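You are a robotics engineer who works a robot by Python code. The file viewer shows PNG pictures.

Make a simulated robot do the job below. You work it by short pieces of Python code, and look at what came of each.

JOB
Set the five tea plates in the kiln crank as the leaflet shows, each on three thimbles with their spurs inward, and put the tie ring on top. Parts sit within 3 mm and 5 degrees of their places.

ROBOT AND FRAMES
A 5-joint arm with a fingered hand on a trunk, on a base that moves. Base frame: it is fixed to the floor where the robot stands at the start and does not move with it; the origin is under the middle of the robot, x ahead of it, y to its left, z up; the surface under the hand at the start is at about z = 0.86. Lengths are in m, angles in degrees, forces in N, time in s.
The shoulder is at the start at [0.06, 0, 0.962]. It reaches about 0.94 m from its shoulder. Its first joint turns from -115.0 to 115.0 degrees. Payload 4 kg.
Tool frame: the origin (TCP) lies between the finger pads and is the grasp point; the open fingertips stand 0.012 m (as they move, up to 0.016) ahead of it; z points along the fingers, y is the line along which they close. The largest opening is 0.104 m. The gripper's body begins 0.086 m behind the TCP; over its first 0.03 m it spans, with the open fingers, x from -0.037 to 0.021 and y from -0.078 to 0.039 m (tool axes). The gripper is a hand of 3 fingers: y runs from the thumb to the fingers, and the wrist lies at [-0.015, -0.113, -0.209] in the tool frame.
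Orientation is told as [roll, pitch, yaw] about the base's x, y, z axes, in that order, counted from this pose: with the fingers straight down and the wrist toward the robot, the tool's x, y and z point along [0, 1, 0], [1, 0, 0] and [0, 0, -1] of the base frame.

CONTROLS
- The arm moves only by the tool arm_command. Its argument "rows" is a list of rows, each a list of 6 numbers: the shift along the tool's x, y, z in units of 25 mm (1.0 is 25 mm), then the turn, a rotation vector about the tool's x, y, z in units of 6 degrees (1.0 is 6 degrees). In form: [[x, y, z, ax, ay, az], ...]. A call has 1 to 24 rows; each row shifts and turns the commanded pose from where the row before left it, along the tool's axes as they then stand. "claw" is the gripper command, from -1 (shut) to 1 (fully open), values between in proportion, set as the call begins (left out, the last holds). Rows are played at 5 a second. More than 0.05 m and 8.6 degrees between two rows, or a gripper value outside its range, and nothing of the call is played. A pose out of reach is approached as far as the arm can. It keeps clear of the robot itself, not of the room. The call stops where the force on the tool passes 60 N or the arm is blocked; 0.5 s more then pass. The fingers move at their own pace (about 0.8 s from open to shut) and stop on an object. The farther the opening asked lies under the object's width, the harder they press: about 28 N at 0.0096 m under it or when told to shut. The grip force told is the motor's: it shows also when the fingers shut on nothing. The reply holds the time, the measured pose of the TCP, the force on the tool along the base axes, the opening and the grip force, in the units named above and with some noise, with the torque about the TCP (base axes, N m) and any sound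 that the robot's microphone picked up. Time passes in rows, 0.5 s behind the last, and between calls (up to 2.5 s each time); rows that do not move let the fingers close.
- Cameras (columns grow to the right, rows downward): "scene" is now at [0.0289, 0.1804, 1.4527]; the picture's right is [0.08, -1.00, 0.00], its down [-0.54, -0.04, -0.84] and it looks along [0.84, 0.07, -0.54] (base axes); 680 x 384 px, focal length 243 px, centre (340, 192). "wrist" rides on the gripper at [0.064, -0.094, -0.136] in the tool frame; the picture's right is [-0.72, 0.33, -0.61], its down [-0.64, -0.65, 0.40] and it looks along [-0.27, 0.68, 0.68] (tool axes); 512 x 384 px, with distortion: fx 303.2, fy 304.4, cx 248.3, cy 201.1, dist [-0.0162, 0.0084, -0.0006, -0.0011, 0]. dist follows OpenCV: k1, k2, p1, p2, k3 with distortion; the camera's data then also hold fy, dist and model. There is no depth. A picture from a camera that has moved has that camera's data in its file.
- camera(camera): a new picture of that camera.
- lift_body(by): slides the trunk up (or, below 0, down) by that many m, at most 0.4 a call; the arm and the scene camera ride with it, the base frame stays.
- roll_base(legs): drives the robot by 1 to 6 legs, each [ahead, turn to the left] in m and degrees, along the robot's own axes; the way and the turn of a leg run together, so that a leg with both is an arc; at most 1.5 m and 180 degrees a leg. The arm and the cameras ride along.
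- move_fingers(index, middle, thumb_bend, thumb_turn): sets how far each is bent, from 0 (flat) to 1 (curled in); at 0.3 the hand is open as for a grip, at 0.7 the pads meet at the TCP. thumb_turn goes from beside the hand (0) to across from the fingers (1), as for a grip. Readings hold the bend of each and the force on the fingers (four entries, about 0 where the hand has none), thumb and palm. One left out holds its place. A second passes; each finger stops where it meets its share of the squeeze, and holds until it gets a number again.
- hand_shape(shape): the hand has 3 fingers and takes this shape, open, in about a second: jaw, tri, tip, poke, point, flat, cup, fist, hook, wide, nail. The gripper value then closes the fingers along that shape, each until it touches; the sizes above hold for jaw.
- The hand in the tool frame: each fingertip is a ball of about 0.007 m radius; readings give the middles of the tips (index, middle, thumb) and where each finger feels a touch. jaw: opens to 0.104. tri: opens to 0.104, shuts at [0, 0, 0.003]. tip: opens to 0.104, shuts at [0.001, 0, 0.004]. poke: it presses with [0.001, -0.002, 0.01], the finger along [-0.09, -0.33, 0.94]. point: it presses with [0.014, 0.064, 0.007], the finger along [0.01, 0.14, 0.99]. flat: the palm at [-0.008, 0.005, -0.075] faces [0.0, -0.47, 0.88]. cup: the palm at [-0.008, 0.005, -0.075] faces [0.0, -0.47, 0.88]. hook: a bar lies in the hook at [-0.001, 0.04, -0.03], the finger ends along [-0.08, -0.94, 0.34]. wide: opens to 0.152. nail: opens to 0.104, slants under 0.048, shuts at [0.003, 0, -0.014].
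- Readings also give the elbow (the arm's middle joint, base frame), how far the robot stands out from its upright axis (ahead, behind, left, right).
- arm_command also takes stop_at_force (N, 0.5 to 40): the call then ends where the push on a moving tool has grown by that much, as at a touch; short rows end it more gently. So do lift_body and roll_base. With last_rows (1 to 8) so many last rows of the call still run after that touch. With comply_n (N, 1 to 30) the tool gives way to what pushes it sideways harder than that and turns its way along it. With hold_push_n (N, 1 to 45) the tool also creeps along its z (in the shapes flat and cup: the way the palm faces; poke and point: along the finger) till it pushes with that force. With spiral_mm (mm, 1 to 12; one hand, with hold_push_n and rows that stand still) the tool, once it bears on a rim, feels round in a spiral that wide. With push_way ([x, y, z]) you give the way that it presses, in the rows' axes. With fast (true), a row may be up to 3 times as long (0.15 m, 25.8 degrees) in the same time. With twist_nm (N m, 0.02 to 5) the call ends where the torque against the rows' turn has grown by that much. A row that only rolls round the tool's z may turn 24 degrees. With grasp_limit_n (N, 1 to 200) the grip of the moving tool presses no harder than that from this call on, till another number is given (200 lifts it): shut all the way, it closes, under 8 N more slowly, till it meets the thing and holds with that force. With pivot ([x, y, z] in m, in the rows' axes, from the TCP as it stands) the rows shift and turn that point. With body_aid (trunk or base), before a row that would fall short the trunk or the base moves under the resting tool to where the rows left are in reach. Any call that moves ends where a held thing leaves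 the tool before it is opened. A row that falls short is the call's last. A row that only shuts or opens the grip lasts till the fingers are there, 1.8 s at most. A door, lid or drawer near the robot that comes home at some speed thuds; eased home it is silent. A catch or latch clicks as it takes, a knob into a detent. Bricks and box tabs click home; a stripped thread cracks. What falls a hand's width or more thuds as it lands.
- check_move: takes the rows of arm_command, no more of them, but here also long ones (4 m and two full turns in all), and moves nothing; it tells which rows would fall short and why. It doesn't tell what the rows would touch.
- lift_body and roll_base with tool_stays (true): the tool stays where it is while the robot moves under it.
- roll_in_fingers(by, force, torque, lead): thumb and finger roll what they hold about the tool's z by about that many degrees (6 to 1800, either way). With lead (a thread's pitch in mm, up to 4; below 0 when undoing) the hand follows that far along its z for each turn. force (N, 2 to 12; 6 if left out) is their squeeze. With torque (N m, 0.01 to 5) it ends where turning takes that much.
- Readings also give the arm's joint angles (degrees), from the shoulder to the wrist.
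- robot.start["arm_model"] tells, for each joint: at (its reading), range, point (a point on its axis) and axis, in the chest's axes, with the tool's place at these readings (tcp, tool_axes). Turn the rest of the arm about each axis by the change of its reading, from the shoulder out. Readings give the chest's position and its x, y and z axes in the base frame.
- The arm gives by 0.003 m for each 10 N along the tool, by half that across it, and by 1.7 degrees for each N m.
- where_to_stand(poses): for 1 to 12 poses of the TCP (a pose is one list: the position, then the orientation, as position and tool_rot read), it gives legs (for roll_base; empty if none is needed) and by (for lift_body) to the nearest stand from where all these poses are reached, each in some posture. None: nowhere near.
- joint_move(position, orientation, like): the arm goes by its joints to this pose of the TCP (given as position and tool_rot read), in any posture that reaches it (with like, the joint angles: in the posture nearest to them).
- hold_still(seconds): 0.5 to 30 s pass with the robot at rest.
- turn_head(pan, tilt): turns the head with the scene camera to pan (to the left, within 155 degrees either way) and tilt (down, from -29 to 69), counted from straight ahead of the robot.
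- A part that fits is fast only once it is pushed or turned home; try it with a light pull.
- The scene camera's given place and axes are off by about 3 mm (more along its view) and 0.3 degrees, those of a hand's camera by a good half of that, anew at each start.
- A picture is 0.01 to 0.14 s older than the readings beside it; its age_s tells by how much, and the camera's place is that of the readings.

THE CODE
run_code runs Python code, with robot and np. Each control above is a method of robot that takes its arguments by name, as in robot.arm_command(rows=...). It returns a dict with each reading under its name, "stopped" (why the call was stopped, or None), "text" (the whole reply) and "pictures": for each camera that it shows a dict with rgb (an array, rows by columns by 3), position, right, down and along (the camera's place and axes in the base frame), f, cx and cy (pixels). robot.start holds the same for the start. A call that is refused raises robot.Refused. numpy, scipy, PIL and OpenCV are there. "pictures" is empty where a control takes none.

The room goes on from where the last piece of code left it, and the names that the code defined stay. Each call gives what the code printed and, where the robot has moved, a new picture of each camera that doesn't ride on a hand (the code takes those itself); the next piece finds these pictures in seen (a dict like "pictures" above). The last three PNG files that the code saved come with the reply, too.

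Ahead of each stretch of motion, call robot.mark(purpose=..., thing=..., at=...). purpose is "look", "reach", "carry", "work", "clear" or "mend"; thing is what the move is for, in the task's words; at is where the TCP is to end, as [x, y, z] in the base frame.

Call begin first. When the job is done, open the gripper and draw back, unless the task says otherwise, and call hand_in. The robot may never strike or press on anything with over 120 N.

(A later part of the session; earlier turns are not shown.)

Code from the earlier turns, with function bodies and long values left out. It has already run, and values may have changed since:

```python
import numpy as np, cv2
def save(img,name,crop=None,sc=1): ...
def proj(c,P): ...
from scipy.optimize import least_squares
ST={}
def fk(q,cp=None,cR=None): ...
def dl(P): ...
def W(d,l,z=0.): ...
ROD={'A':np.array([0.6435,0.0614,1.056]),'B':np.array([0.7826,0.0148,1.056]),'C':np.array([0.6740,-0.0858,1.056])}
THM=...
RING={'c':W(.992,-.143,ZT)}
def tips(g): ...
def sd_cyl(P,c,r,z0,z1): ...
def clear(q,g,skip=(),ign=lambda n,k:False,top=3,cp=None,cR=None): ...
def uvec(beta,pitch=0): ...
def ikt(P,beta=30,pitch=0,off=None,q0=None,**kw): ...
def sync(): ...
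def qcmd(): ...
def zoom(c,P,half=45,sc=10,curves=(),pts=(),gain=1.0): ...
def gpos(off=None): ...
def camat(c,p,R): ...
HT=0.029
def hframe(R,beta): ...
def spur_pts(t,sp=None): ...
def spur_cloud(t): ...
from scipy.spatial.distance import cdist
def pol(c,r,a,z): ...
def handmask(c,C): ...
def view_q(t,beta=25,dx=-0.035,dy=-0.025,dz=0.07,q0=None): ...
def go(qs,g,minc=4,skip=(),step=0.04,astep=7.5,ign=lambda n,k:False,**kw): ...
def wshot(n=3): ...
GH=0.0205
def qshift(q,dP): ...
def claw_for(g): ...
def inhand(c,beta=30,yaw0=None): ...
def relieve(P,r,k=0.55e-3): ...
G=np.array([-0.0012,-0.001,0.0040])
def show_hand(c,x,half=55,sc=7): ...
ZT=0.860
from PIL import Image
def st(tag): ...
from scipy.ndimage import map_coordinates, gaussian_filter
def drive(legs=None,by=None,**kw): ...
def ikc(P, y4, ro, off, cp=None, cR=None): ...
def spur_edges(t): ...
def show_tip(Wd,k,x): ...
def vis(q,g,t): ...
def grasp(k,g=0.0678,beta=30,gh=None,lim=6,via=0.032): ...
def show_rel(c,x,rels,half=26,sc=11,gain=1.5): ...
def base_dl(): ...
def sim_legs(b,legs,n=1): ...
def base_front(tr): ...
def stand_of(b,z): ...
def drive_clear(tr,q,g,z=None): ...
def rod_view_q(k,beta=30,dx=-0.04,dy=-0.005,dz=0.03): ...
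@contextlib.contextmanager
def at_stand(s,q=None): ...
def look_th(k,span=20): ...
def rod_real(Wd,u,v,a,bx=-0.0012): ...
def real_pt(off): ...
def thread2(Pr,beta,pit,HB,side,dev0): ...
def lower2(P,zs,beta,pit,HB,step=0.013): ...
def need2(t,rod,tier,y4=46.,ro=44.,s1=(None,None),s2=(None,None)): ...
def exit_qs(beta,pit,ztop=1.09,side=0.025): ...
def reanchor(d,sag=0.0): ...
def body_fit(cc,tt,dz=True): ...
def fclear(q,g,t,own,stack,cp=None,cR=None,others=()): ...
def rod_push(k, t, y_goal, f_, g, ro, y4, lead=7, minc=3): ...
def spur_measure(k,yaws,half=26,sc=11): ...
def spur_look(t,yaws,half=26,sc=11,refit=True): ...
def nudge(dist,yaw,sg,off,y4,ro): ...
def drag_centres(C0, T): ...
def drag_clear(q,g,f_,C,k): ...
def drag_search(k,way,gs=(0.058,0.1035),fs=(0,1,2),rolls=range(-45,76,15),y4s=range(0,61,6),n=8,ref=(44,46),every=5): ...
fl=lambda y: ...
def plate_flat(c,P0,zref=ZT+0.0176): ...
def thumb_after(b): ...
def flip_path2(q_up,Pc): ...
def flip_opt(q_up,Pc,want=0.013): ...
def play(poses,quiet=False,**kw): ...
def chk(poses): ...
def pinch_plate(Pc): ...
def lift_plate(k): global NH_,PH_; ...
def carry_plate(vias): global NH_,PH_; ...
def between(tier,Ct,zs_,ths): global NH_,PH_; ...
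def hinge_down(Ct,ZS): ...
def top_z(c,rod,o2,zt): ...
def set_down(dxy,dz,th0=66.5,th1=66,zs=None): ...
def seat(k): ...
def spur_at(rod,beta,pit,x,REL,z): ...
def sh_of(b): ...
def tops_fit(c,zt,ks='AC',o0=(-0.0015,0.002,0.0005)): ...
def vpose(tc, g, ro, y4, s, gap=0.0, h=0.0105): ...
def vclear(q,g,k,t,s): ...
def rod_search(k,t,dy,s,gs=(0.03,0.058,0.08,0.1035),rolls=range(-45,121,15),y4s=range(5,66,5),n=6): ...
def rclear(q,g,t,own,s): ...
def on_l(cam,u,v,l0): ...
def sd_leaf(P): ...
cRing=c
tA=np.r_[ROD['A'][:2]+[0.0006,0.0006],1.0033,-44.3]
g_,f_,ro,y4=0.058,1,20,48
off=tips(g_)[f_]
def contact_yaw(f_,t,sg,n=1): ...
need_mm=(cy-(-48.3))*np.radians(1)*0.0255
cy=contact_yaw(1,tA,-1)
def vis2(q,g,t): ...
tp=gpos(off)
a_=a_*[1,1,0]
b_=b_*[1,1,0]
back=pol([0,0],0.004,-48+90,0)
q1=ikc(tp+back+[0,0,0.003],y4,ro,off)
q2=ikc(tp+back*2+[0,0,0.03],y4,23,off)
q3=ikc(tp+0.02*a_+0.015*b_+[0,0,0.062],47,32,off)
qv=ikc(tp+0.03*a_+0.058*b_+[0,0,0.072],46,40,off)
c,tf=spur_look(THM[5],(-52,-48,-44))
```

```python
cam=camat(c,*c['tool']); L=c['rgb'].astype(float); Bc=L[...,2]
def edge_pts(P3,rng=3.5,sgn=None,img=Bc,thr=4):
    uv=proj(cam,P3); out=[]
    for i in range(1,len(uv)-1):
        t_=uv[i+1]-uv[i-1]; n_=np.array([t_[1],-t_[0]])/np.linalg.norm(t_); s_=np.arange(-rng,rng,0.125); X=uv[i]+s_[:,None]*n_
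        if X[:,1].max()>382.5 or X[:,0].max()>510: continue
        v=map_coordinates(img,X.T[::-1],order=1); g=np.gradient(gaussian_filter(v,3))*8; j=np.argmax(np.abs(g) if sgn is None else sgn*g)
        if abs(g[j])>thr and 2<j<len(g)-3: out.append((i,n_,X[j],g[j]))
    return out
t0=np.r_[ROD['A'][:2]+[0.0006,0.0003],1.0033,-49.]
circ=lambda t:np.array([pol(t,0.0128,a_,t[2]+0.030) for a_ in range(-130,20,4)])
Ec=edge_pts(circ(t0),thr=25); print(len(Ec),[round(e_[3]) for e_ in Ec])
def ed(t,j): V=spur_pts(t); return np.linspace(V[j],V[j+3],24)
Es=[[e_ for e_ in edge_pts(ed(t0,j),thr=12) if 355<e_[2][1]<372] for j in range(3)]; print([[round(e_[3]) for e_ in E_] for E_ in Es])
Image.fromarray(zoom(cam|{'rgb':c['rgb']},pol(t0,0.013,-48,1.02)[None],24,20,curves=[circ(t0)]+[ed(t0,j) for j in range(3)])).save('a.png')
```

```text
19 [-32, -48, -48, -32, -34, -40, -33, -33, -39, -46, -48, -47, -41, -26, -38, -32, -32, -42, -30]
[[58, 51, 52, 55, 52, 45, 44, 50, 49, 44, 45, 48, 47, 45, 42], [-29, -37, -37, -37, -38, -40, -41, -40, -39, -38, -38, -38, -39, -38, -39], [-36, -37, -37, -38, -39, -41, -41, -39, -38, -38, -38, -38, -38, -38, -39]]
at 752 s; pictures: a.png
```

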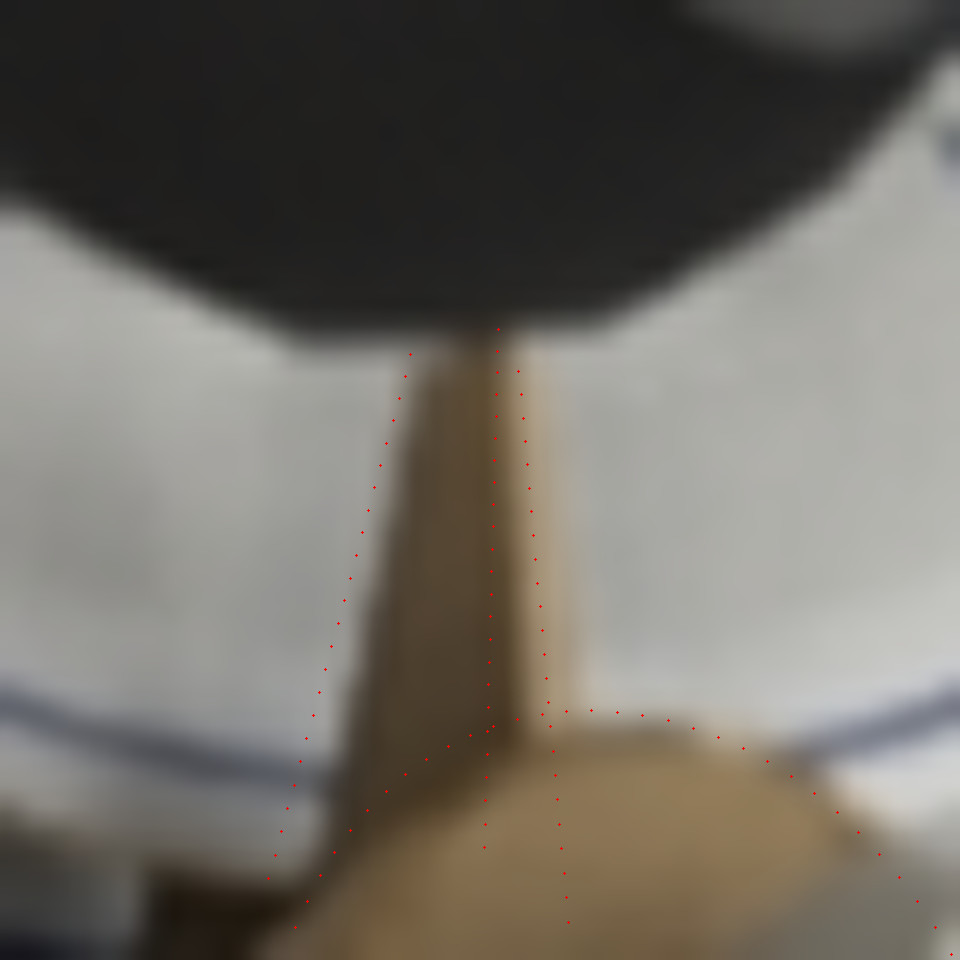

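```python
THM[5][3]=-48.
t=THM[13]; s=(ST['cp'],ST['cR'])
for be in (15,20,25,30):
    qg,e=ikt(t[:3]+[0,0,GH],be,0,G,ikc(t[:3]+[0,0,0.03],46,44,G)); qv=view_q(t,be,-0.02,-0.012,0.06,q0=qg)
    R_=fk(qg)[1]; hy=np.degrees(np.arctan2(R_[1,1],R_[0,1])); qc,e=ikt(np.r_[ROD['C'][:2],1.0033+GH],be,0,G,ikc(np.r_[ROD['C'][:2],1.03],46,44,G)); R2=fk(qc)[1]
    print(be,qg.round(0),[x_ for x_ in clear(qg,0.064,top=6) if x_[1]=='leaflet'],[x_ for x_ in clear(qv,0.064,top=6) if x_[1]=='leaflet'],vis(qv,0.064,t),'REL',round(t[3]-hy),'C yaw',round(t[3]-hy+np.degrees(np.arctan2(R2[1,1],R2[0,1]))),clear(qc,0.058))
tC=np.r_[ROD['C'][:2],1.0033,41.]
o=rod_search(13,tC,31,s,gs=(0.058,0.08),rolls=range(0,91,15),y4s=range(25,61,5),n=0)
for (cl,g2,fn,ro2,y42,w_) in o[:14]:
    f2='imt'.index(fn); qe=ikc(pol(tC,0.0265,72-21,tC[2]+0.0135),y42,ro2,tips(g2)[f2]); print(cl,g2,fn,ro2,y42,w_,vis2(qe,g2,np.r_[tC[:3],72]))
```

```text
15 [10. 83. 59. -1. 24.] [(31.0, 'leaflet', 'fore')] [(47.8, 'leaflet', 'fore')] (np.float64(1.0), array([162., 259.])) REL 106 C yaw 41 [(23.0, 'rodC', 't2'), (23.5, 'th12', 'm0'), (25.2, 'pl4', 't0')]
20 [10. 83. 61. -5. 31.] [(25.1, 'leaflet', 'fore')] [(38.5, 'leaflet', 'fore')] (np.float64(1.0), array([166., 266.])) REL 112 C yaw 41 [(23.0, 'th12', 'm0'), (23.4, 'rodC', 't0'), (25.2, 'pl4', 't0')]
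25 [ 11.  82.  63. -10.  38.] [(17.5, 'leaflet', 'fore')] [(27.8, 'leaflet', 'fore')] (np.float64(1.0), array([171., 274.])) REL 117 C yaw 41 [(22.5, 'th12', 'm0'), (23.4, 'rodC', 't0'), (25.3, 'pl4', 't0')]
30 [ 11.  82.  66. -14.  44.] [(8.5, 'leaflet', 'fore')] [(16.1, 'leaflet', 'fore')] (np.float64(1.0), array([176., 280.])) REL 121 C yaw 41 [(22.0, 'th12', 'm0'), (23.4, 'rodC', 't0'), (25.3, 'pl4', 't0')]
31 51 found
11.5 0.058 m 0 45 ('own', 'm1') (0.78, [267.0, 246.0])
12.1 0.058 m 0 40 ('own', 'm1') (0.78, [267.0, 246.0])
11.0 0.08 m 0 40 ('own', 'm1') (0.81, [272.0, 235.0])
11.1 0.08 t 0 40 ('own', 't1') (0.67, [202.0, 366.0])
12.6 0.058 m 0 35 ('own', 'm1') (0.75, [266.0, 246.0])
11.4 0.08 m 0 35 ('own', 'm1') (0.78, [271.0, 235.0])
11.1 0.08 t 0 35 ('own', 't1') (0.69, [201.0, 365.0])
13.1 0.058 m 0 30 ('own', 'm1') (0.75, [266.0, 246.0])
11.2 0.058 t 0 30 ('own', 't1') (0.64, [212.0, 342.0])
11.9 0.08 m 0 30 ('own', 'm1') (0.78, [271.0, 235.0])
11.2 0.08 t 0 30 ('own', 't1') (0.69, [201.0, 365.0])
10.2 0.08 t 0 45 ('own', 't1') (0.64, [202.0, 366.0])
13.6 0.058 m 0 25 ('own', 'm1') (0.75, [265.0, 246.0])
11.1 0.058 t 0 25 ('own', 't1') (0.69, [211.0, 341.0])
at 752 s; pictures: none, as the robot has not moved
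```

```python
be=22; qg,e=ikt(t[:3]+[0,0,GH],be,0,G,ikc(t[:3]+[0,0,0.03],46,44,G)); qv=view_q(t,be,-0.025,-0.012,0.06,q0=qg)
vias=[ikc(W(0.85,0.06,1.14),44,36,G),ikc(W(0.96,0.36,1.07),41,33,G)]
go(vias+[qv],0.064,minc=15,quiet=True,claw=claw_for(0.064)); st('view')
c,t=look_th(13,25)
```

```text
clear [(31.5, 'th13', 'i0'), (34.0, 'leaflet', 'fore'), (49.0, 'table', 'm0'), (50.2, 'sp13', 'i0')]
view t 756.6 p [0.7881, 0.7538, 0.9258] F [-0.6, -0.6, 0.5] Fm None gap 0.0605 ff [0.0, 0.0] 0.1 tips [[6.5, 38.1, 4.6], [-10.6, 38.6, 3.4], [-0.1, -39.2, 3.2]] rel [None, None, None] None
Traceback (most recent call last):
  File "code147", line 3, in real_th
    cc=dict(c); cc.update(camcmd(c)); cc['position']=c['rep']; return fit_table2(cc,t,span),cc
                                                                      ~~~~~~~~~~^^^^^^^^^^^
  File "code38", line 6, in fit_table2
    t=np.array(t,float); P,rr,n,e=fit_top([c],t[:3]+[0,0,HT],rngs=(8,4,2)); t[:2]=P[:2]
                                  ~~~~~~~^^^^^^^^^^^^^^^^^^^^^^^^^^^^^^^^^
  File "code15", line 40, in fit_top
    E=[top_edges(c,P,rng,hole) for c in cs]
       ~~~~~~~~~^^^^^^^^^^^^^^
  File "code15", line 34, in top_edges
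    Eo=edges(c,circ(P,RT,P[2]),P,L,-1,rng,5,lambda e,d:samp(T,e-2.5*d)>0.15 and samp(L,e+3*d)>45)
               ~~~~^^^^^^^^^^^
TypeError: <lambda>() takes 1 positional argument but 3 were given
at 757 s; pictures: scene
```

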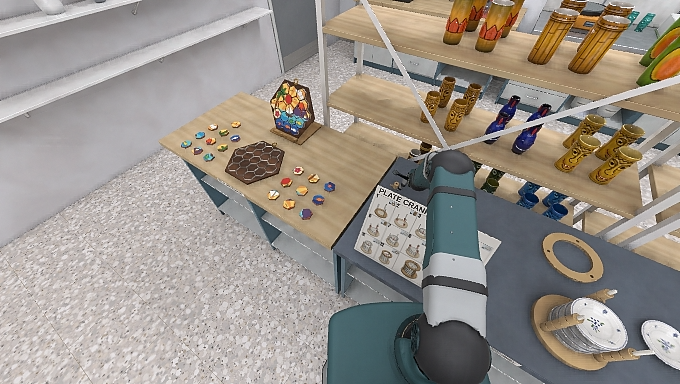

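```python
import linecache,re,types
def allsrc():
    out={}
    for i in range(0,420):
        ls=linecache.getlines('code%d'%i)
        if ls: out[i]=ls
    return out
AS=allsrc(); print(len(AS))
defs={}
for i,ls in AS.items():
    for l in ls:
        m=re.match(r'def (\w+)\(',l)
        if m: defs.setdefault(m.group(1),[]).append(i)
bad=[n_ for n_ in defs if not (isinstance(globals().get(n_),types.FunctionType) and globals()[n_].__name__==n_)]
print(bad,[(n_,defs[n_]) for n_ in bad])
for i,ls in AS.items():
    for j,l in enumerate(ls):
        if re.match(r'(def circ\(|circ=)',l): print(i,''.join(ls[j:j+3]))
```

```text
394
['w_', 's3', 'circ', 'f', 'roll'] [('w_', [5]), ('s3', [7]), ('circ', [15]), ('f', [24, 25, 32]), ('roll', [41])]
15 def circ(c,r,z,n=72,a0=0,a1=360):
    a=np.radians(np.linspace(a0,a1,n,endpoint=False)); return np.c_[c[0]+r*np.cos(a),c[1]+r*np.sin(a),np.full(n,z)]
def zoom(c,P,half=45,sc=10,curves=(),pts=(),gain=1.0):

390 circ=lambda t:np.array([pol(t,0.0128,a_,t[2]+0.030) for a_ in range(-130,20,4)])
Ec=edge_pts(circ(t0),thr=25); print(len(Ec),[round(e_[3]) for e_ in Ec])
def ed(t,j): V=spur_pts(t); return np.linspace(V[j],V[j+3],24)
at 757 s; pictures: none, as the robot has not moved
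```

```python
def circ(c,r,z,n=72,a0=0,a1=360):
    a=np.radians(np.linspace(a0,a1,n,endpoint=False)); return np.c_[c[0]+r*np.cos(a),c[1]+r*np.sin(a),np.full(n,z)]
print({n_:v_ for n_,v_ in defs.items() if len(v_)>1 and max(v_)>335})
c,t=look_th(13,25)
```

```text
{'sd_leaf': [184, 365], 'rod_search': [358, 359]}
seen [  0.7962   0.7867   0.86   122.4305] had [  0.7936   0.7823   0.86   121.8   ] dev [ 1.  -2.9  0.4]
at 757 s; pictures: a.png
```

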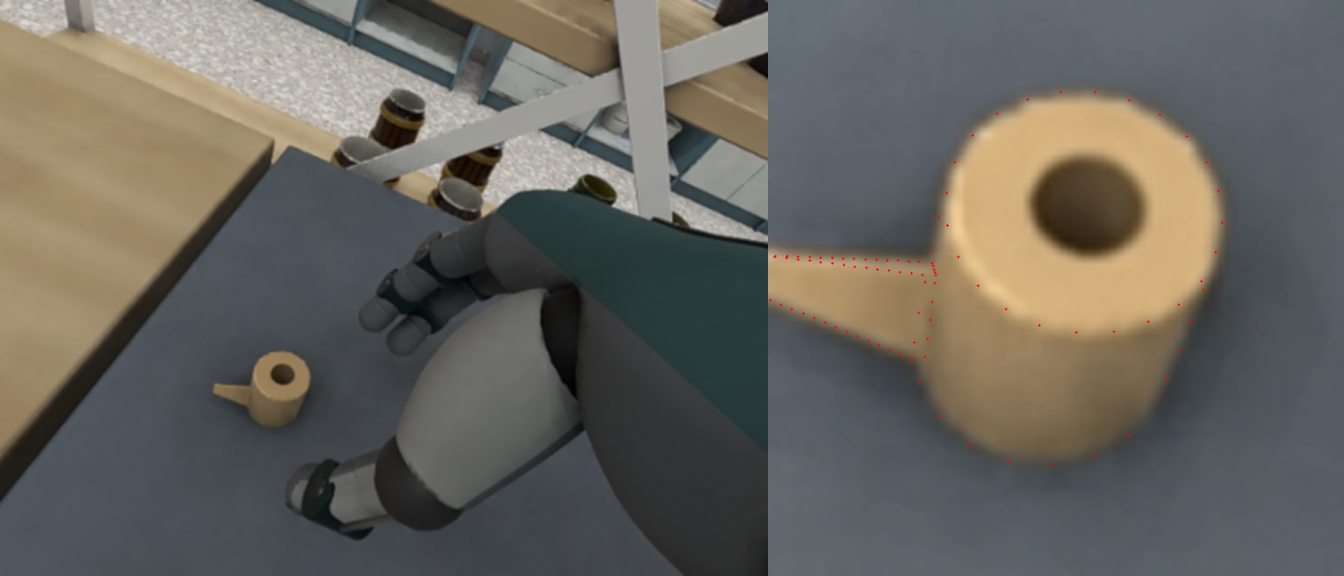

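```python
THM[13]=t; reanchor(c['dev']*1e-3,-0.0015)
REL,cg=grasp(13,0.064,22,GH,lim=7); print('REL',REL)
Wd=wshot(); x=inhand(Wd,22)
Image.fromarray(np.hstack([cv2.resize(show_hand(Wd,x),(572,572)),show_rel(Wd,x,(REL-3,REL+3))])).save('a.png')
```

```text
clear [(9.5, 'table', 'm0'), (16.6, 'th13', 't0'), (23.0, 'leaflet', 'fore'), (25.9, 'sp13', 't0')]
at grasp [  0.7981   0.7863   0.86   122.8483] [-0.2  1.4 -2.8]
before closing: x -1.4 y 0.7 up 11.6 [50, 40, 35] [21.5  3.1]
t 760.1 p [0.7969, 0.7865, 0.8842] rot [21.9, 0.0, 8.3] F [0.2, 0.3, 0.3] gap 0.0198 grip 4.6 stop None
t 760.7 p [0.7968, 0.7865, 0.8843] rot [21.9, 0.1, 8.3] F [-0.1, 0.7, 0.5] gap 0.0194 grip 5.9 stop None
closed t 760.7 p [0.7968, 0.7865, 0.8843] F [-0.1, 0.7, 0.5] Fm [-0.06, 0.07, 0.59] gap 0.0194 ff [4.3, 1.8] 5.5 tips [[5.7, 14.2, 4.0], [-11.4, 13.9, 3.8], [0.1, -21.6, 3.4]] rel [[-0.7, -4.6, -1.2], [3.1, -5.5, 1.5], [-1.1, 6.4, -0.5]] None
REL 114.7032708182494
in hand: x -0.6 y -0.6 up 8.7 [61, 40, 22] tilt [21.  3.]
at 761 s; pictures: scene, a.png
```

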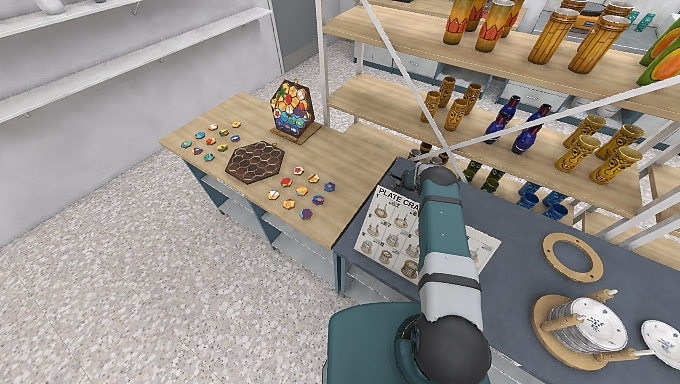

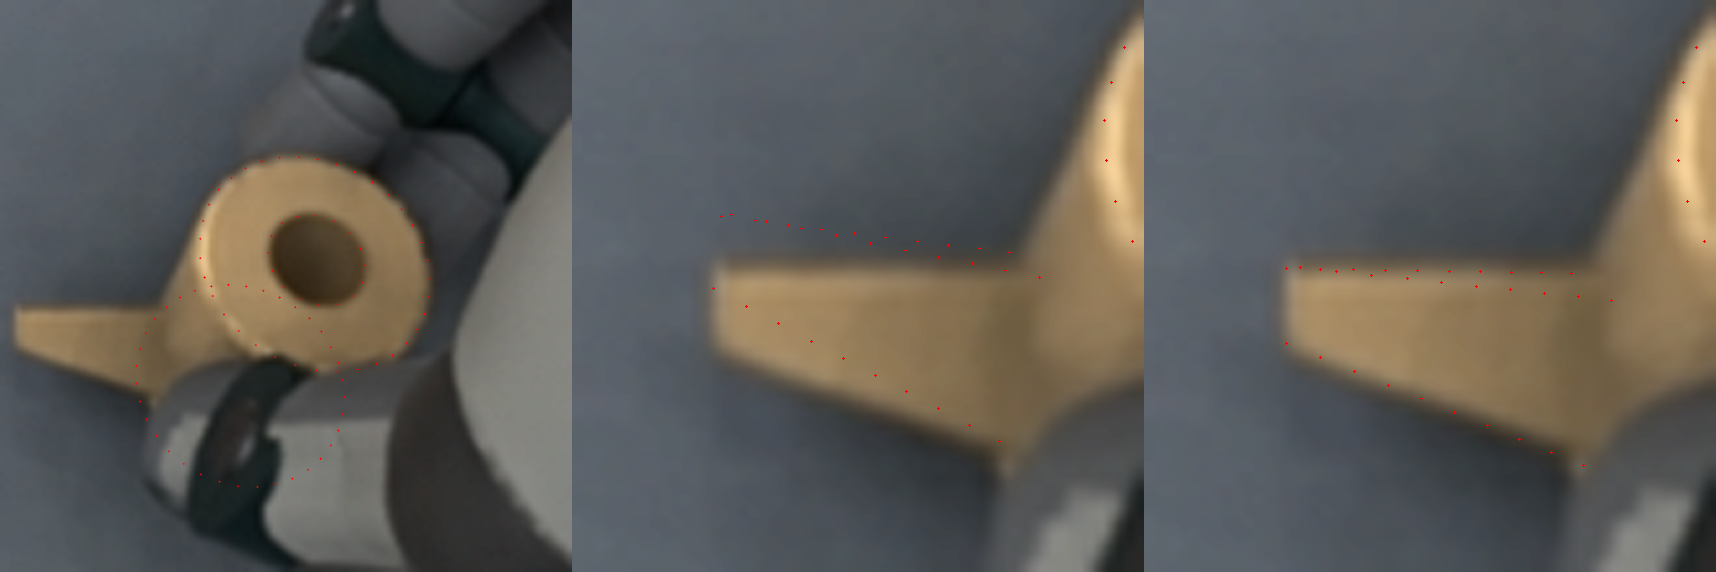

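```python
THM.pop(13); q0=qcmd(); sh=dl(ST['cp']+0.06*ST['cR'][:,0])
Pc_=W(sh[0]+0.52*np.cos(np.radians(-12)),sh[1]+0.52*np.sin(np.radians(-12)),1.23)
qs=[qshift(q0,np.array([0,0,0.035])),ikt(W(0.94,0.53,1.03),22,0,G,q0)[0],ikt(W(0.89,0.37,1.17),22,0,G,q0)[0],ikt(Pc_,22,0,G,ikc(Pc_,46,44,G))[0]]
print(np.round(qs))
robot.mark(purpose='carry',thing='thimble',at=[float(ROD['C'][0]),float(ROD['C'][1]),float(seat('C')+GH)])
go(qs,0.02,minc=8); st('carry'); Wd=wshot(); x=inhand(Wd,22)
Image.fromarray(show_rel(Wd,x,(115,118,121))).save('a.png')
for d_,l_ in ((0.14,-0.06),(0.14,-0.024),(0.14,0.02),(0.10,-0.024),(0.066,0.0)):
    sB=stand_of((d_-0.06*np.cos(1.1),l_-0.06*np.sin(1.1),63),1.30)
    with at_stand(sB,ikc(np.r_[ROD['C'][:2],1.024],42,33,G,*sB)): print(d_,l_,spur_at('C',x[3],x[4]-3.3,x,118,1.0033))
```

```text
[[ 10.  77.  66.  -5.  34.]
 [ 16.  58.  85.  -5.  34.]
 [ 29.  31. 108.  -1.  34.]
 [ 49.  12. 125.   1.  34.]]
clear [(11.5, 'table', 'm0'), (24.5, 'leaflet', 'fore'), (162.3, 'shelf', 'm2'), (321.7, 'rodA', 'm0')]
t 764.6 p [0.7382, 0.348, 1.2331] rot [22.2, -0.1, -30.0] F [-0.1, 1.0, -0.4] gap 0.0187 grip 6.5 stop None
carry t 764.6 p [0.7382, 0.348, 1.2331] F [-0.1, 1.0, -0.4] Fm None gap 0.0187 ff [4.6, 1.6] 5.8 tips [[5.7, 14.2, 4.0], [-11.7, 12.5, 4.1], [0.1, -21.6, 3.4]] rel [[-0.6, -5.2, 0.4], [3.9, -4.0, 1.0], [0.1, 5.6, -0.2]] None
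in hand: x -0.6 y -0.9 up 9.9 [60, 40, 21] tilt [18.9  5.1]
0.14 -0.06 (np.float64(86.4), array([ 83.9,  38.5, 123.6, -24.7,  28.6]))
0.14 -0.024 (np.float64(82.8), array([ 87.5,  39.4, 121.3, -23.3,  28.6]))
0.14 0.02 (np.float64(78.7), array([ 91.7,  40.8, 117.8, -21.1,  28.6]))
0.1 -0.024 (np.float64(84.5), array([ 85.9,  42.4, 113.7, -18.7,  28.6]))
0.066 0.0 (np.float64(83.6), array([ 86.7,  46.1, 105. , -13.6,  28.6]))
at 765 s; pictures: scene, a.png
```

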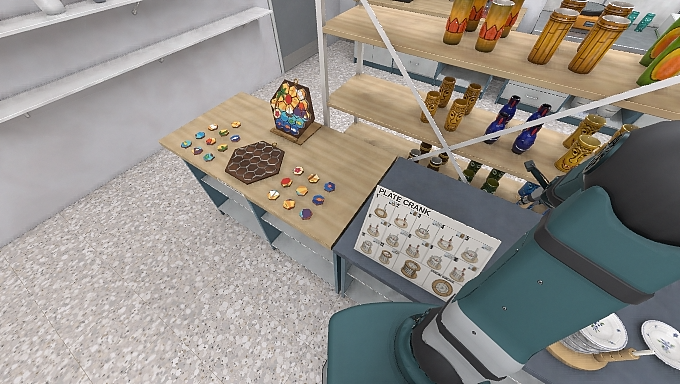

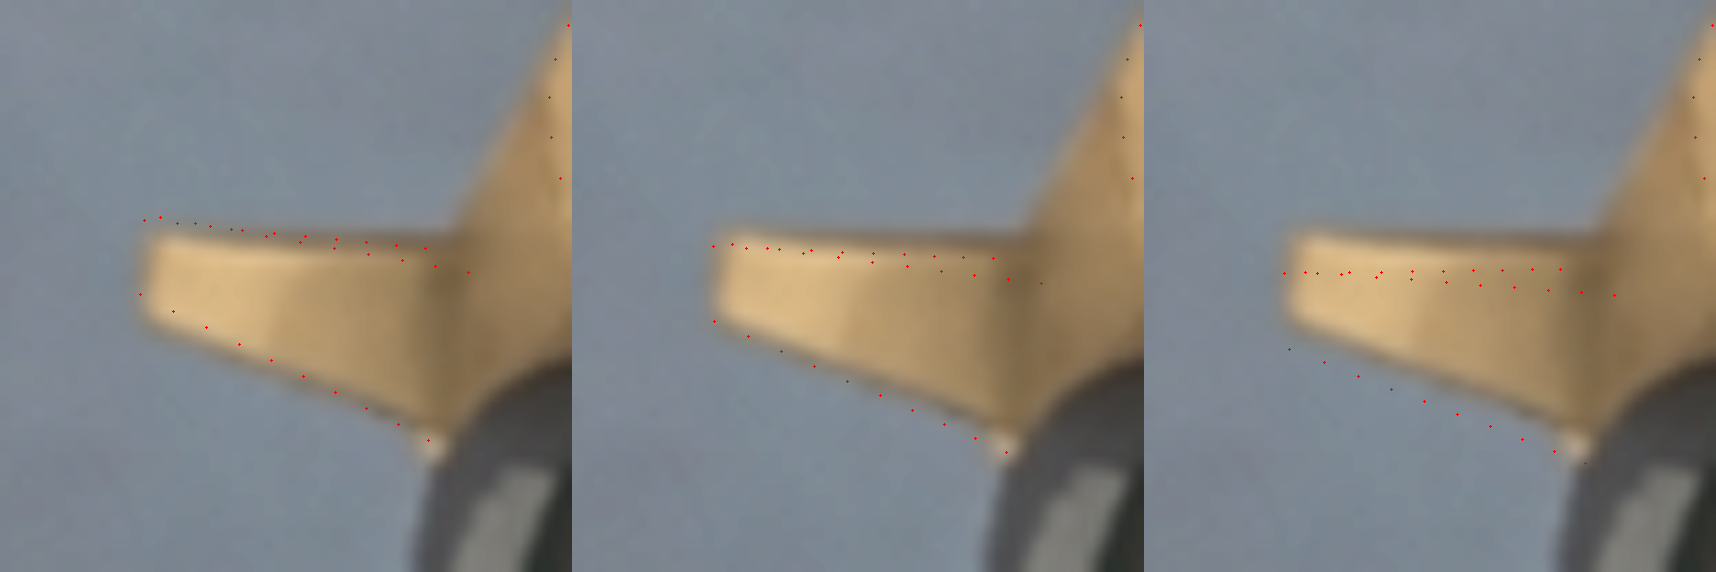

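```python
RELc=116.7; xC=x.copy()
camR=camat(cRing,*cRing['tool']); camR['rgb']=cRing['rgb']
def ring_curves(C,Ro,Ri,th,yaw,Rh=0.0864,rh=0.006):
    z1=C[2]+th
    return [circ(C,Ro,z1,180),circ(C,Ro,C[2],180),circ(C,Ri,z1,120),circ(C,Ri,C[2],120)]+[circ(pol(C,Rh,yaw+120*i,z1),rh,z1,24) for i in range(3)]
def ring_edges(cam,C,Ro,Ri,th,rng=4):
    L_=cam['rgb'].astype(float); T_=L_[...,0]-L_[...,2]; o=np.array(cam['position']); obs=[]
    for nm,R_,sg in (('o',Ro,1),('i',Ri,-1)):
        for a_ in np.radians(np.arange(0,360,3)):
            d_=np.array([np.cos(a_),np.sin(a_),0]); P_=C+R_*d_; facing=sg*d_@(o-P_)/np.linalg.norm((o-P_)[:2])
            if abs(facing)<0.15: continue
            top=facing<0; P_=P_+[0,0,th*top]
            p0=proj(cam,P_)[0]; t_=proj(cam,P_+0.0005*np.cross([0,0,1.],d_))[0]-p0; n_=np.array([t_[1],-t_[0]]); n_/=np.linalg.norm(n_)
            if n_@(proj(cam,P_+0.001*sg*d_)[0]-p0)<0: n_=-n_
            s_=np.arange(-rng-2.5,rng+2.5,0.25); X=p0+s_[:,None]*n_
            if X.min()<1 or X[:,0].max()>510 or X[:,1].max()>382: continue
            v=map_coordinates(T_,X.T[::-1],order=1); g=-np.gradient(gaussian_filter(v,2)); i=np.argmax(g)
            if g[i]>1.8 and v[0]>25 and v[-1]<2 and abs(s_[i])<rng: obs.append((nm,top,d_,n_,X[i]))
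    return obs
def ring_fit(cam,C,Ro,Ri,th):
    p=np.r_[C[:2],Ro,Ri,th]
    for rng in (7,3,2):
        obs=ring_edges(cam,np.r_[p[:2],ZT],*p[2:],rng)
        fn=lambda p:np.array([(proj(cam,np.r_[p[:2],ZT+p[4]*top]+(p[2] if nm=='o' else p[3])*d_)[0]-X)@n_ for nm,top,d_,n_,X in obs])
        sol=least_squares(fn,p,loss='cauchy',f_scale=0.4,x_scale=1e-3); p=sol.x
    print(len(obs),np.median(np.abs(sol.fun)).round(2),p.round(4)); return p
pR=ring_fit(camR,np.array([1.003,0.07,ZT]),0.108,0.07,0.0125)
Cr=np.r_[pR[:2],ZT]
Image.fromarray(zoom(camR,Cr[None],115,6,curves=ring_curves(Cr,*pR[2:],1.3))).save('a.png'); print(camR['zo'],dl(Cr))
```

```text
217 0.02 [1.0044 0.0687 0.1047 0.0706 0.0119]
(10, 28, 6) [ 0.997 -0.138  0.86 ]
at 765 s; pictures: a.png
```

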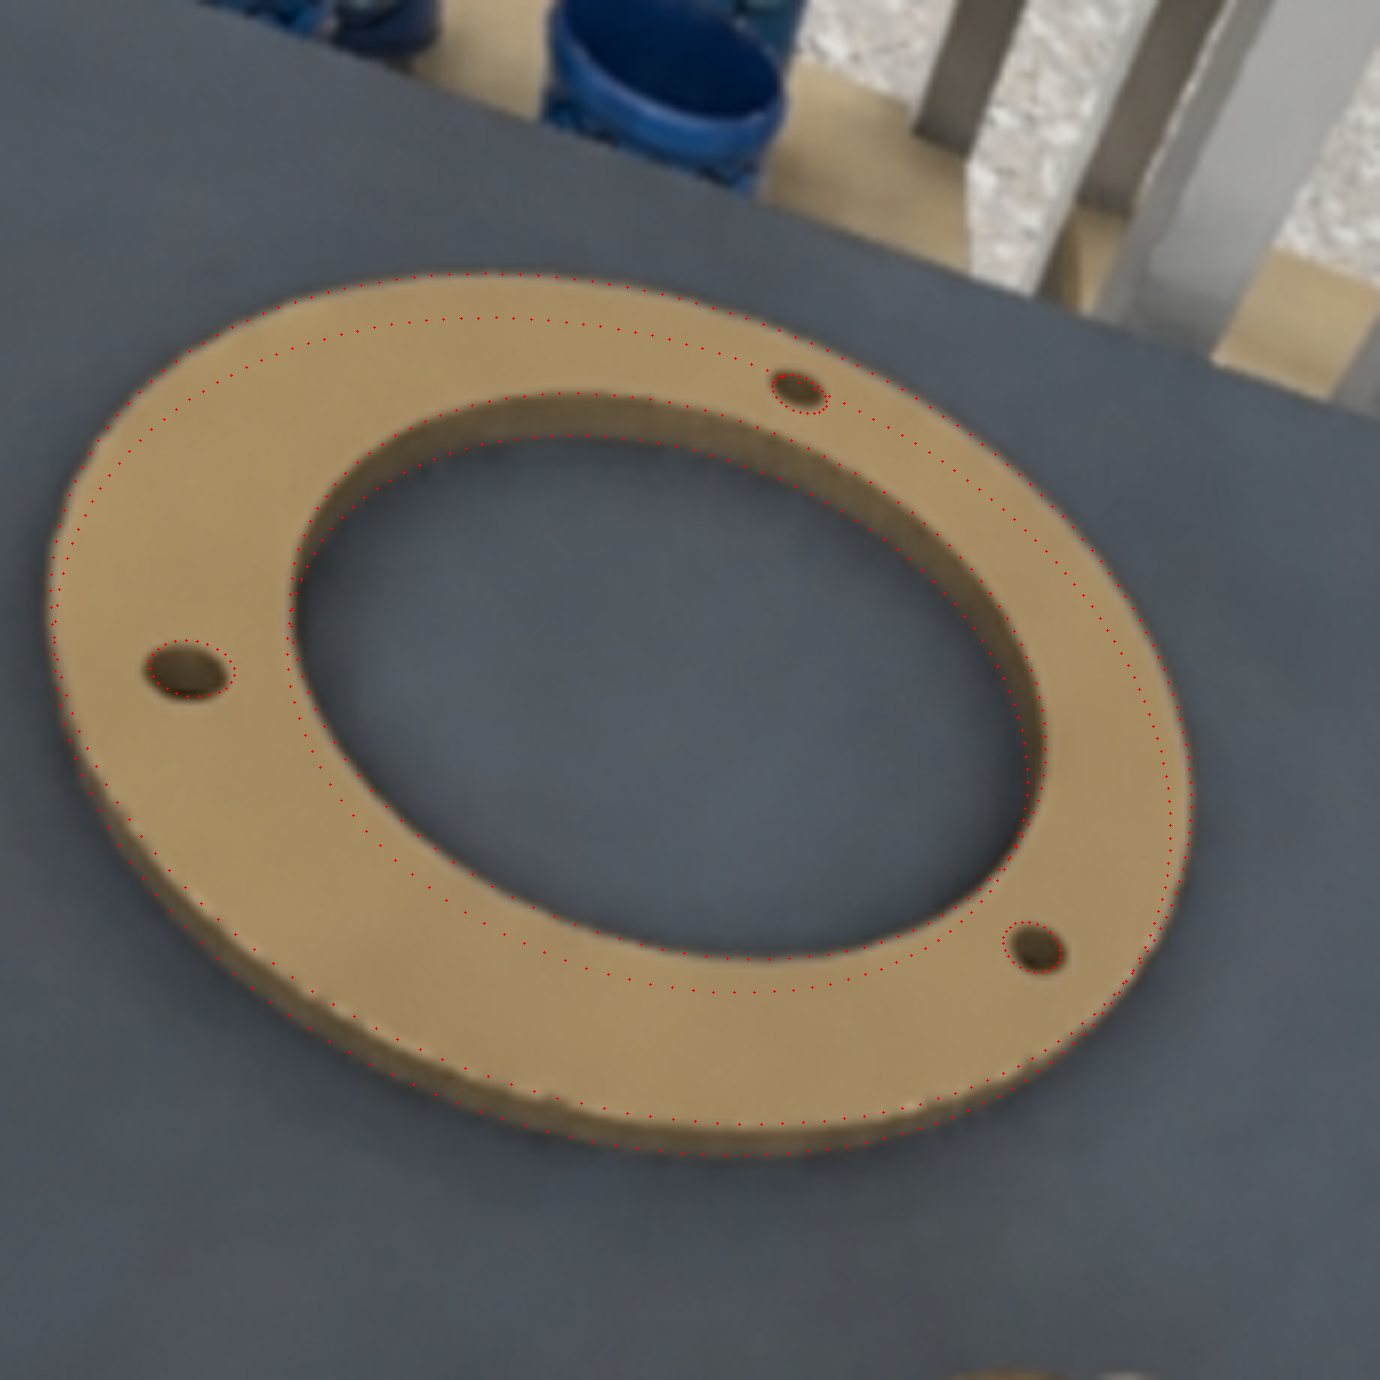

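```python
RING['c']=Cr.copy(); RINGP=dict(Ro=pR[2],Ri=pR[3],th=pR[4],yaw=1.4)
b0=base_dl()
def spurC(b,be=19.3,pi=1.3):
    sB=stand_of(b,ST['cp'][2])
    with at_stand(sB,ikc(np.r_[ROD['C'][:2],1.024],42,33,G,*sB)): return spur_at('C',be,pi,xC,RELc,1.0033)
for a1 in (36,40,44):
  for s2 in (-0.15,-0.18,-0.21):
    legs=[[-0.08,a1],[s2,0]]; tr=sim_legs(b0,legs); print(a1,s2,tr[-1].round(3),sh_of(tr[-1]).round(3),round(base_front(tr),3),spurC(tr[-1]),drive_clear(tr,qcmd(),0.02))
```

```text
36 -0.15 [1.35e-01 6.20e-02 6.90e+01] [0.156 0.118] 0.532 (np.float64(67.6), array([106.8,  48.5, 108.8, -19.6,  29.4])) (93.2, 'leaflet', 'm0')
36 -0.18 [1.24e-01 3.40e-02 6.90e+01] [0.145 0.09 ] 0.532 (np.float64(70.4), array([104. ,  48. , 110.2, -20.5,  29.4])) (93.3, 'leaflet', 'm0')
36 -0.21 [1.13e-01 6.00e-03 6.90e+01] [0.135 0.062] 0.532 (np.float64(73.3), array([101.1,  47.6, 111.2, -21.1,  29.4])) (93.3, 'leaflet', 'm0')
40 -0.15 [1.47e-01 5.70e-02 7.30e+01] [0.165 0.114] 0.532 (np.float64(67.4), array([111. ,  47.8, 110.7, -20.8,  29.4])) (93.2, 'leaflet', 'm0')
40 -0.18 [1.38e-01 2.80e-02 7.30e+01] [0.156 0.086] 0.532 (np.float64(70.2), array([108.2,  47.1, 112.5, -21.9,  29.4])) (93.2, 'leaflet', 'm0')
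40 -0.21 [ 0.129 -0.    73.   ] [0.147 0.057] 0.532 (np.float64(73.1), array([105.3,  46.6, 113.9, -22.8,  29.4])) (93.2, 'leaflet', 'm0')
44 -0.15 [1.59e-01 5.30e-02 7.70e+01] [0.173 0.111] 0.534 (np.float64(73.3), array([112. ,  47.1, 112. , -21.4,  25.4])) (93.6, 'leaflet', 'm0')
44 -0.18 [1.53e-01 2.40e-02 7.70e+01] [0.166 0.082] 0.534 (np.float64(70.8), array([112. ,  46.4, 114.6, -23.2,  28.8])) (93.6, 'leaflet', 'm0')
44 -0.21 [ 1.46e-01 -6.00e-03  7.70e+01] [0.159 0.053] 0.534 (np.float64(72.7), array([109.7,  45.7, 116.6, -24.5,  29.4])) (93.6, 'leaflet', 'm0')
at 765 s; pictures: none, as the robot has not moved
```

```python
from scipy.optimize import brentq
fn=lambda s2:[[-0.08,36.],[float(s2),-9.]]
ss=np.linspace(-0.24,-0.15,10); ys=[spurC(sim_legs(b0,fn(s_))[-1])[0] for s_ in ss]; s2=float(np.interp(71.9,ys[::-1],ss[::-1])); legs=fn(s2); tr=sim_legs(b0,legs)
print(legs,tr[-1].round(3),spurC(tr[-1]),round(base_front(tr),3))
r=drive(legs); print(base_dl(),spurC(base_dl()))
sync(); ST['cmd']=fk(qcmd())
qv,a,b=rod_view_q('C',20); print(qv.round(1))
go([ikt(W(0.66,-0.13,1.19),21,0,G,qv)[0],qv],0.02,minc=8); st('view'); Wd=wshot(); x=inhand(Wd,20); show_tip(Wd,'C',x)
Image.fromarray(show_rel(Wd,x,(114,117,120))).save('b.png')
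```

```text
[[-0.08, 36.0], [-0.19400000000000006, -9.0]] [1.05e-01 2.70e-02 6.00e+01] (np.float64(71.9), array([ 93.5,  48.3, 109.5, -20.1,  29.4])) 0.532
base [0.0978, 0.0468, 71.4] shoulder [0.132 0.079 1.333] dev [-2.   1.2 -1.3] None
[1.05e-01 2.60e-02 5.96e+01] (np.float64(72.0), array([ 93. ,  48.2, 109.7, -20.2,  29.4]))
[ 96.7  34.2 116.3 -11.9  31.1]
clear [(55.0, 'rodC', 'i0'), (100.8, 'th12', 'm0'), (102.9, 'sp12', 'm0'), (103.0, 'leaflet', 'm0')]
t 771.5 p [0.6404, -0.1072, 1.1077] rot [19.8, 0.0, -49.5] F [0.2, 0.2, -0.2] gap 0.0186 grip 7.6 stop None
view t 771.5 p [0.6404, -0.1072, 1.1077] F [0.2, 0.2, -0.2] Fm None gap 0.0186 ff [4.5, 1.6] 5.7 tips [[5.7, 14.2, 4.0], [-11.7, 12.5, 4.1], [0.1, -21.6, 3.4]] rel [[-0.5, -4.9, -0.3], [3.1, -4.6, 0.7], [0.1, 6.9, -0.2]] None
in hand: x -0.2 y -0.9 up 10.1 [60, 40, 22] tilt [17.9  4.3]
tip predicted [164.3  268.03] (139, 243, 16) dev [-0.   1.  -1.8]
at 772 s; pictures: scene, a.png, b.png
```

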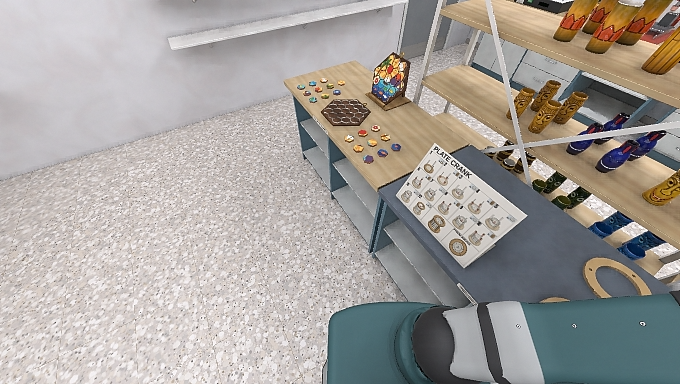

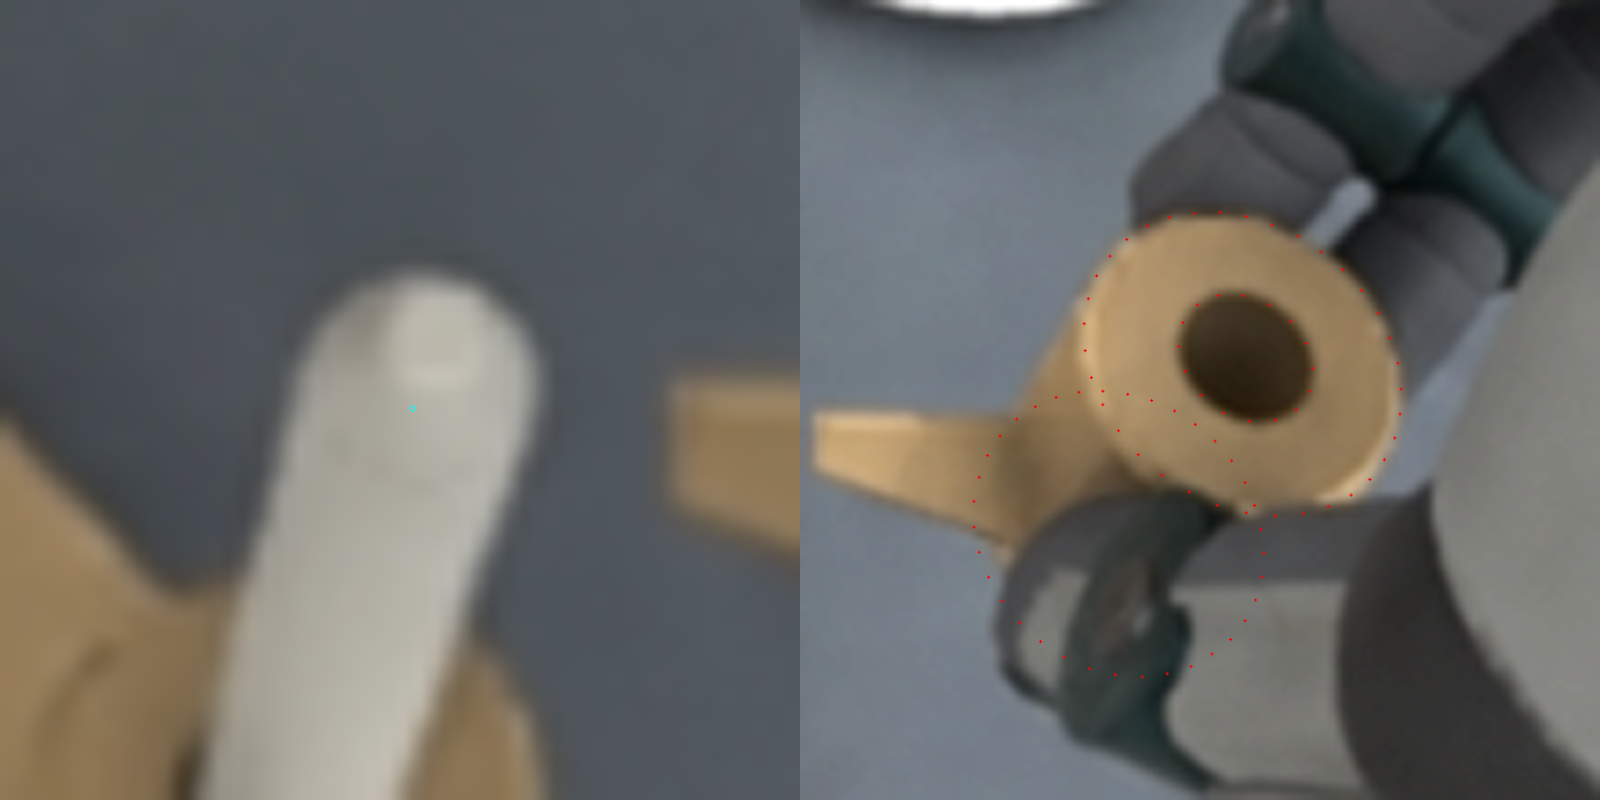

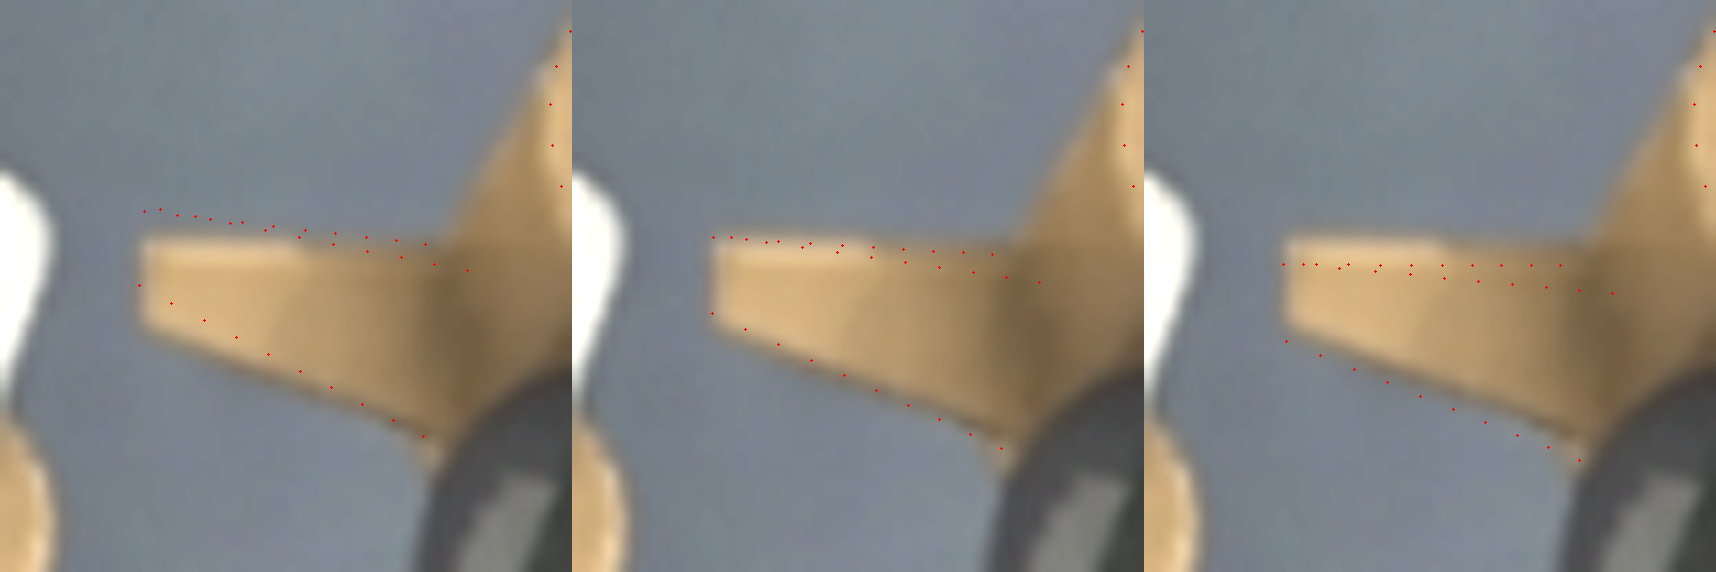

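```python
u_,v_=139+438/16-0.5,243+338/16-0.5
Pr=rod_real(Wd,u_,v_,a,0.0); print(Pr,(Pr-ROD['C'])*1e3)
BETA,PIT=19.3,0.7; HB=x[:3]+HT*uvec(18.7,1.0); print(spur_at('C',BETA,PIT,x,117,1.0033))
Pr=0.7*Pr+0.3*ROD['C']; reanchor(ST['p']-ST['cmd'][0],-0.001)
P,r=thread2(Pr,BETA,PIT,HB,-0.02*a,np.zeros(3)); st('on tip')
Wd2=wshot(); x2=inhand(Wd2,19); Image.fromarray(np.hstack([cv2.resize(show_hand(Wd2,x2),(572,572)),show_rel(Wd2,x2,(115,119))])).save('a.png')
```

```text
[ 0.67358124 -0.08350803  1.056     ] [ 1.38124226 -0.70803432  0.        ]
(np.float64(71.8), array([ 93.5,  48.3, 108.9, -18.9,  29.8]))
error above the tip [-0.2  2.6 -0.4]
t 775.4 p [0.6739, -0.0848, 1.0464] rot [19.4, -0.7, -45.3] F [-0.5, 0.3, 0.0] gap 0.0186 grip 6.7 stop None
[0.24, 0.7, -0.3] real [ 0.6728 -0.083   1.0233]
on tip t 775.4 p [0.6739, -0.0848, 1.0464] F [-0.5, 0.3, 0.0] Fm [0.24, 0.7, -0.3] gap 0.0186 ff [4.6, 1.5] 6.2 tips [[5.4, 13.1, 4.1], [-11.7, 12.5, 4.1], [0.5, -21.2, 2.6]] rel [[-0.5, -4.1, -1.3], [4.1, -4.8, 0.4], [-0.4, 6.1, 0.5]] None
in hand: x 0.2 y -1.9 up 10.9 [58, 31, 21] tilt [17.4  4.1]
at 775 s; pictures: scene, a.png
```

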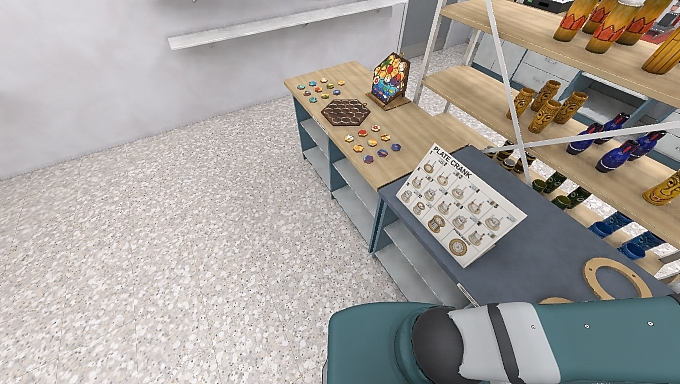

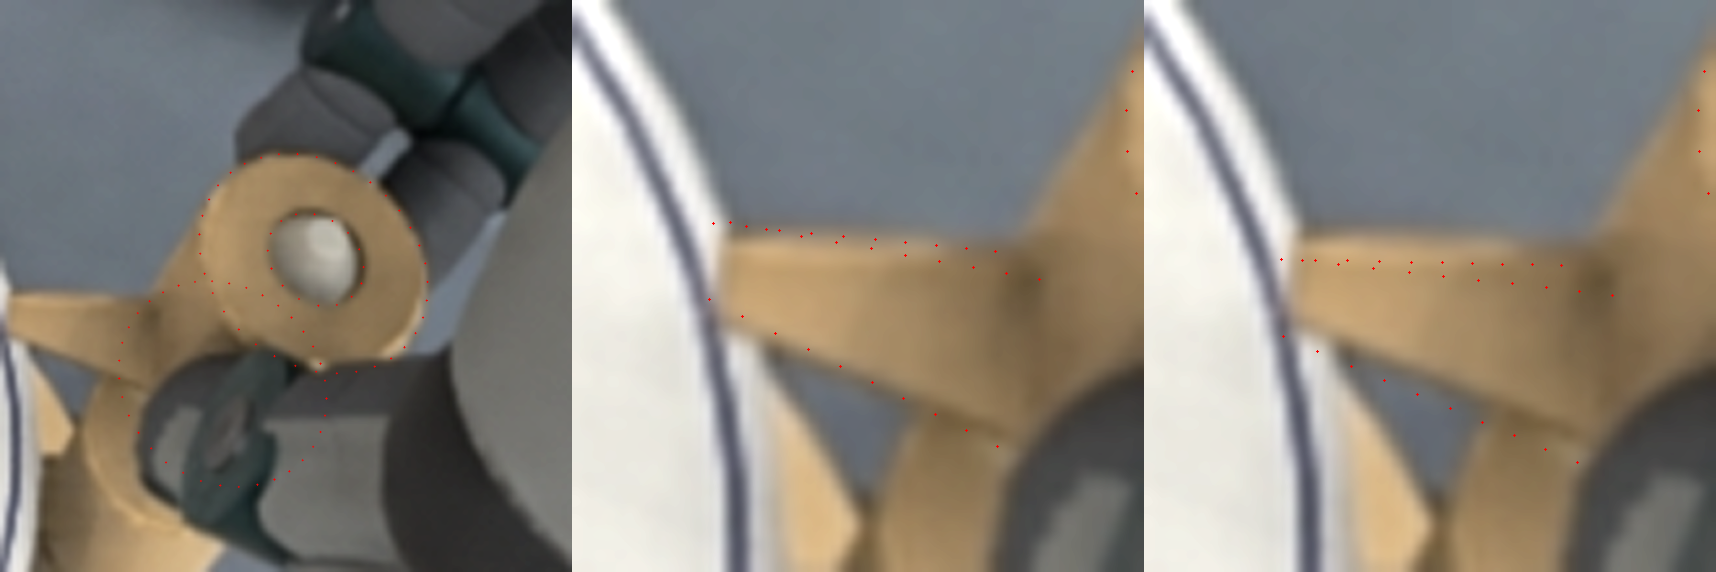

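```python
P=relieve(P,r); zs=seat('C')
r=lower2(P,zs,BETA,PIT,HB); st('seated')
c,tf=spur_look(np.r_[ROD['C'][:2],1.0033,72.],(68,72,76))
```

```text
t 777.8 p [0.6751, -0.0863, 1.0253] rot [19.4, -0.7, -45.3] F [0.1, -0.2, 1.2] gap 0.0186 grip 6.9 stop stopped in row 6: the force on the tool changed by as much as was asked; the commanded pose now lies on the row's line, as far along as the tool got
bottom at [ 0.6735 -0.0849  1.0022] [ 0.674  -0.0845  1.0022] seat 1.0034999999999998
seated t 777.8 p [0.6751, -0.0863, 1.0253] F [0.1, -0.2, 1.2] Fm None gap 0.0186 ff [4.6, 1.8] 6.6 tips [[5.4, 13.1, 4.1], [-11.7, 12.5, 4.1], [0.9, -21.4, 3.4]] rel [[-0.4, -4.2, -1.4], [3.9, -5.4, 0.8], [-0.3, 7.0, 0.1]] stopped in row 6: the force on the tool changed by as much as was asked; the commanded pose now lies on the row's line, as far along as the tool got
offset [ 1.1 -0.8 -0.1] yaw fit 70.5 dev [0.4 0.4 0. ]
at 778 s; pictures: scene, a.png
```

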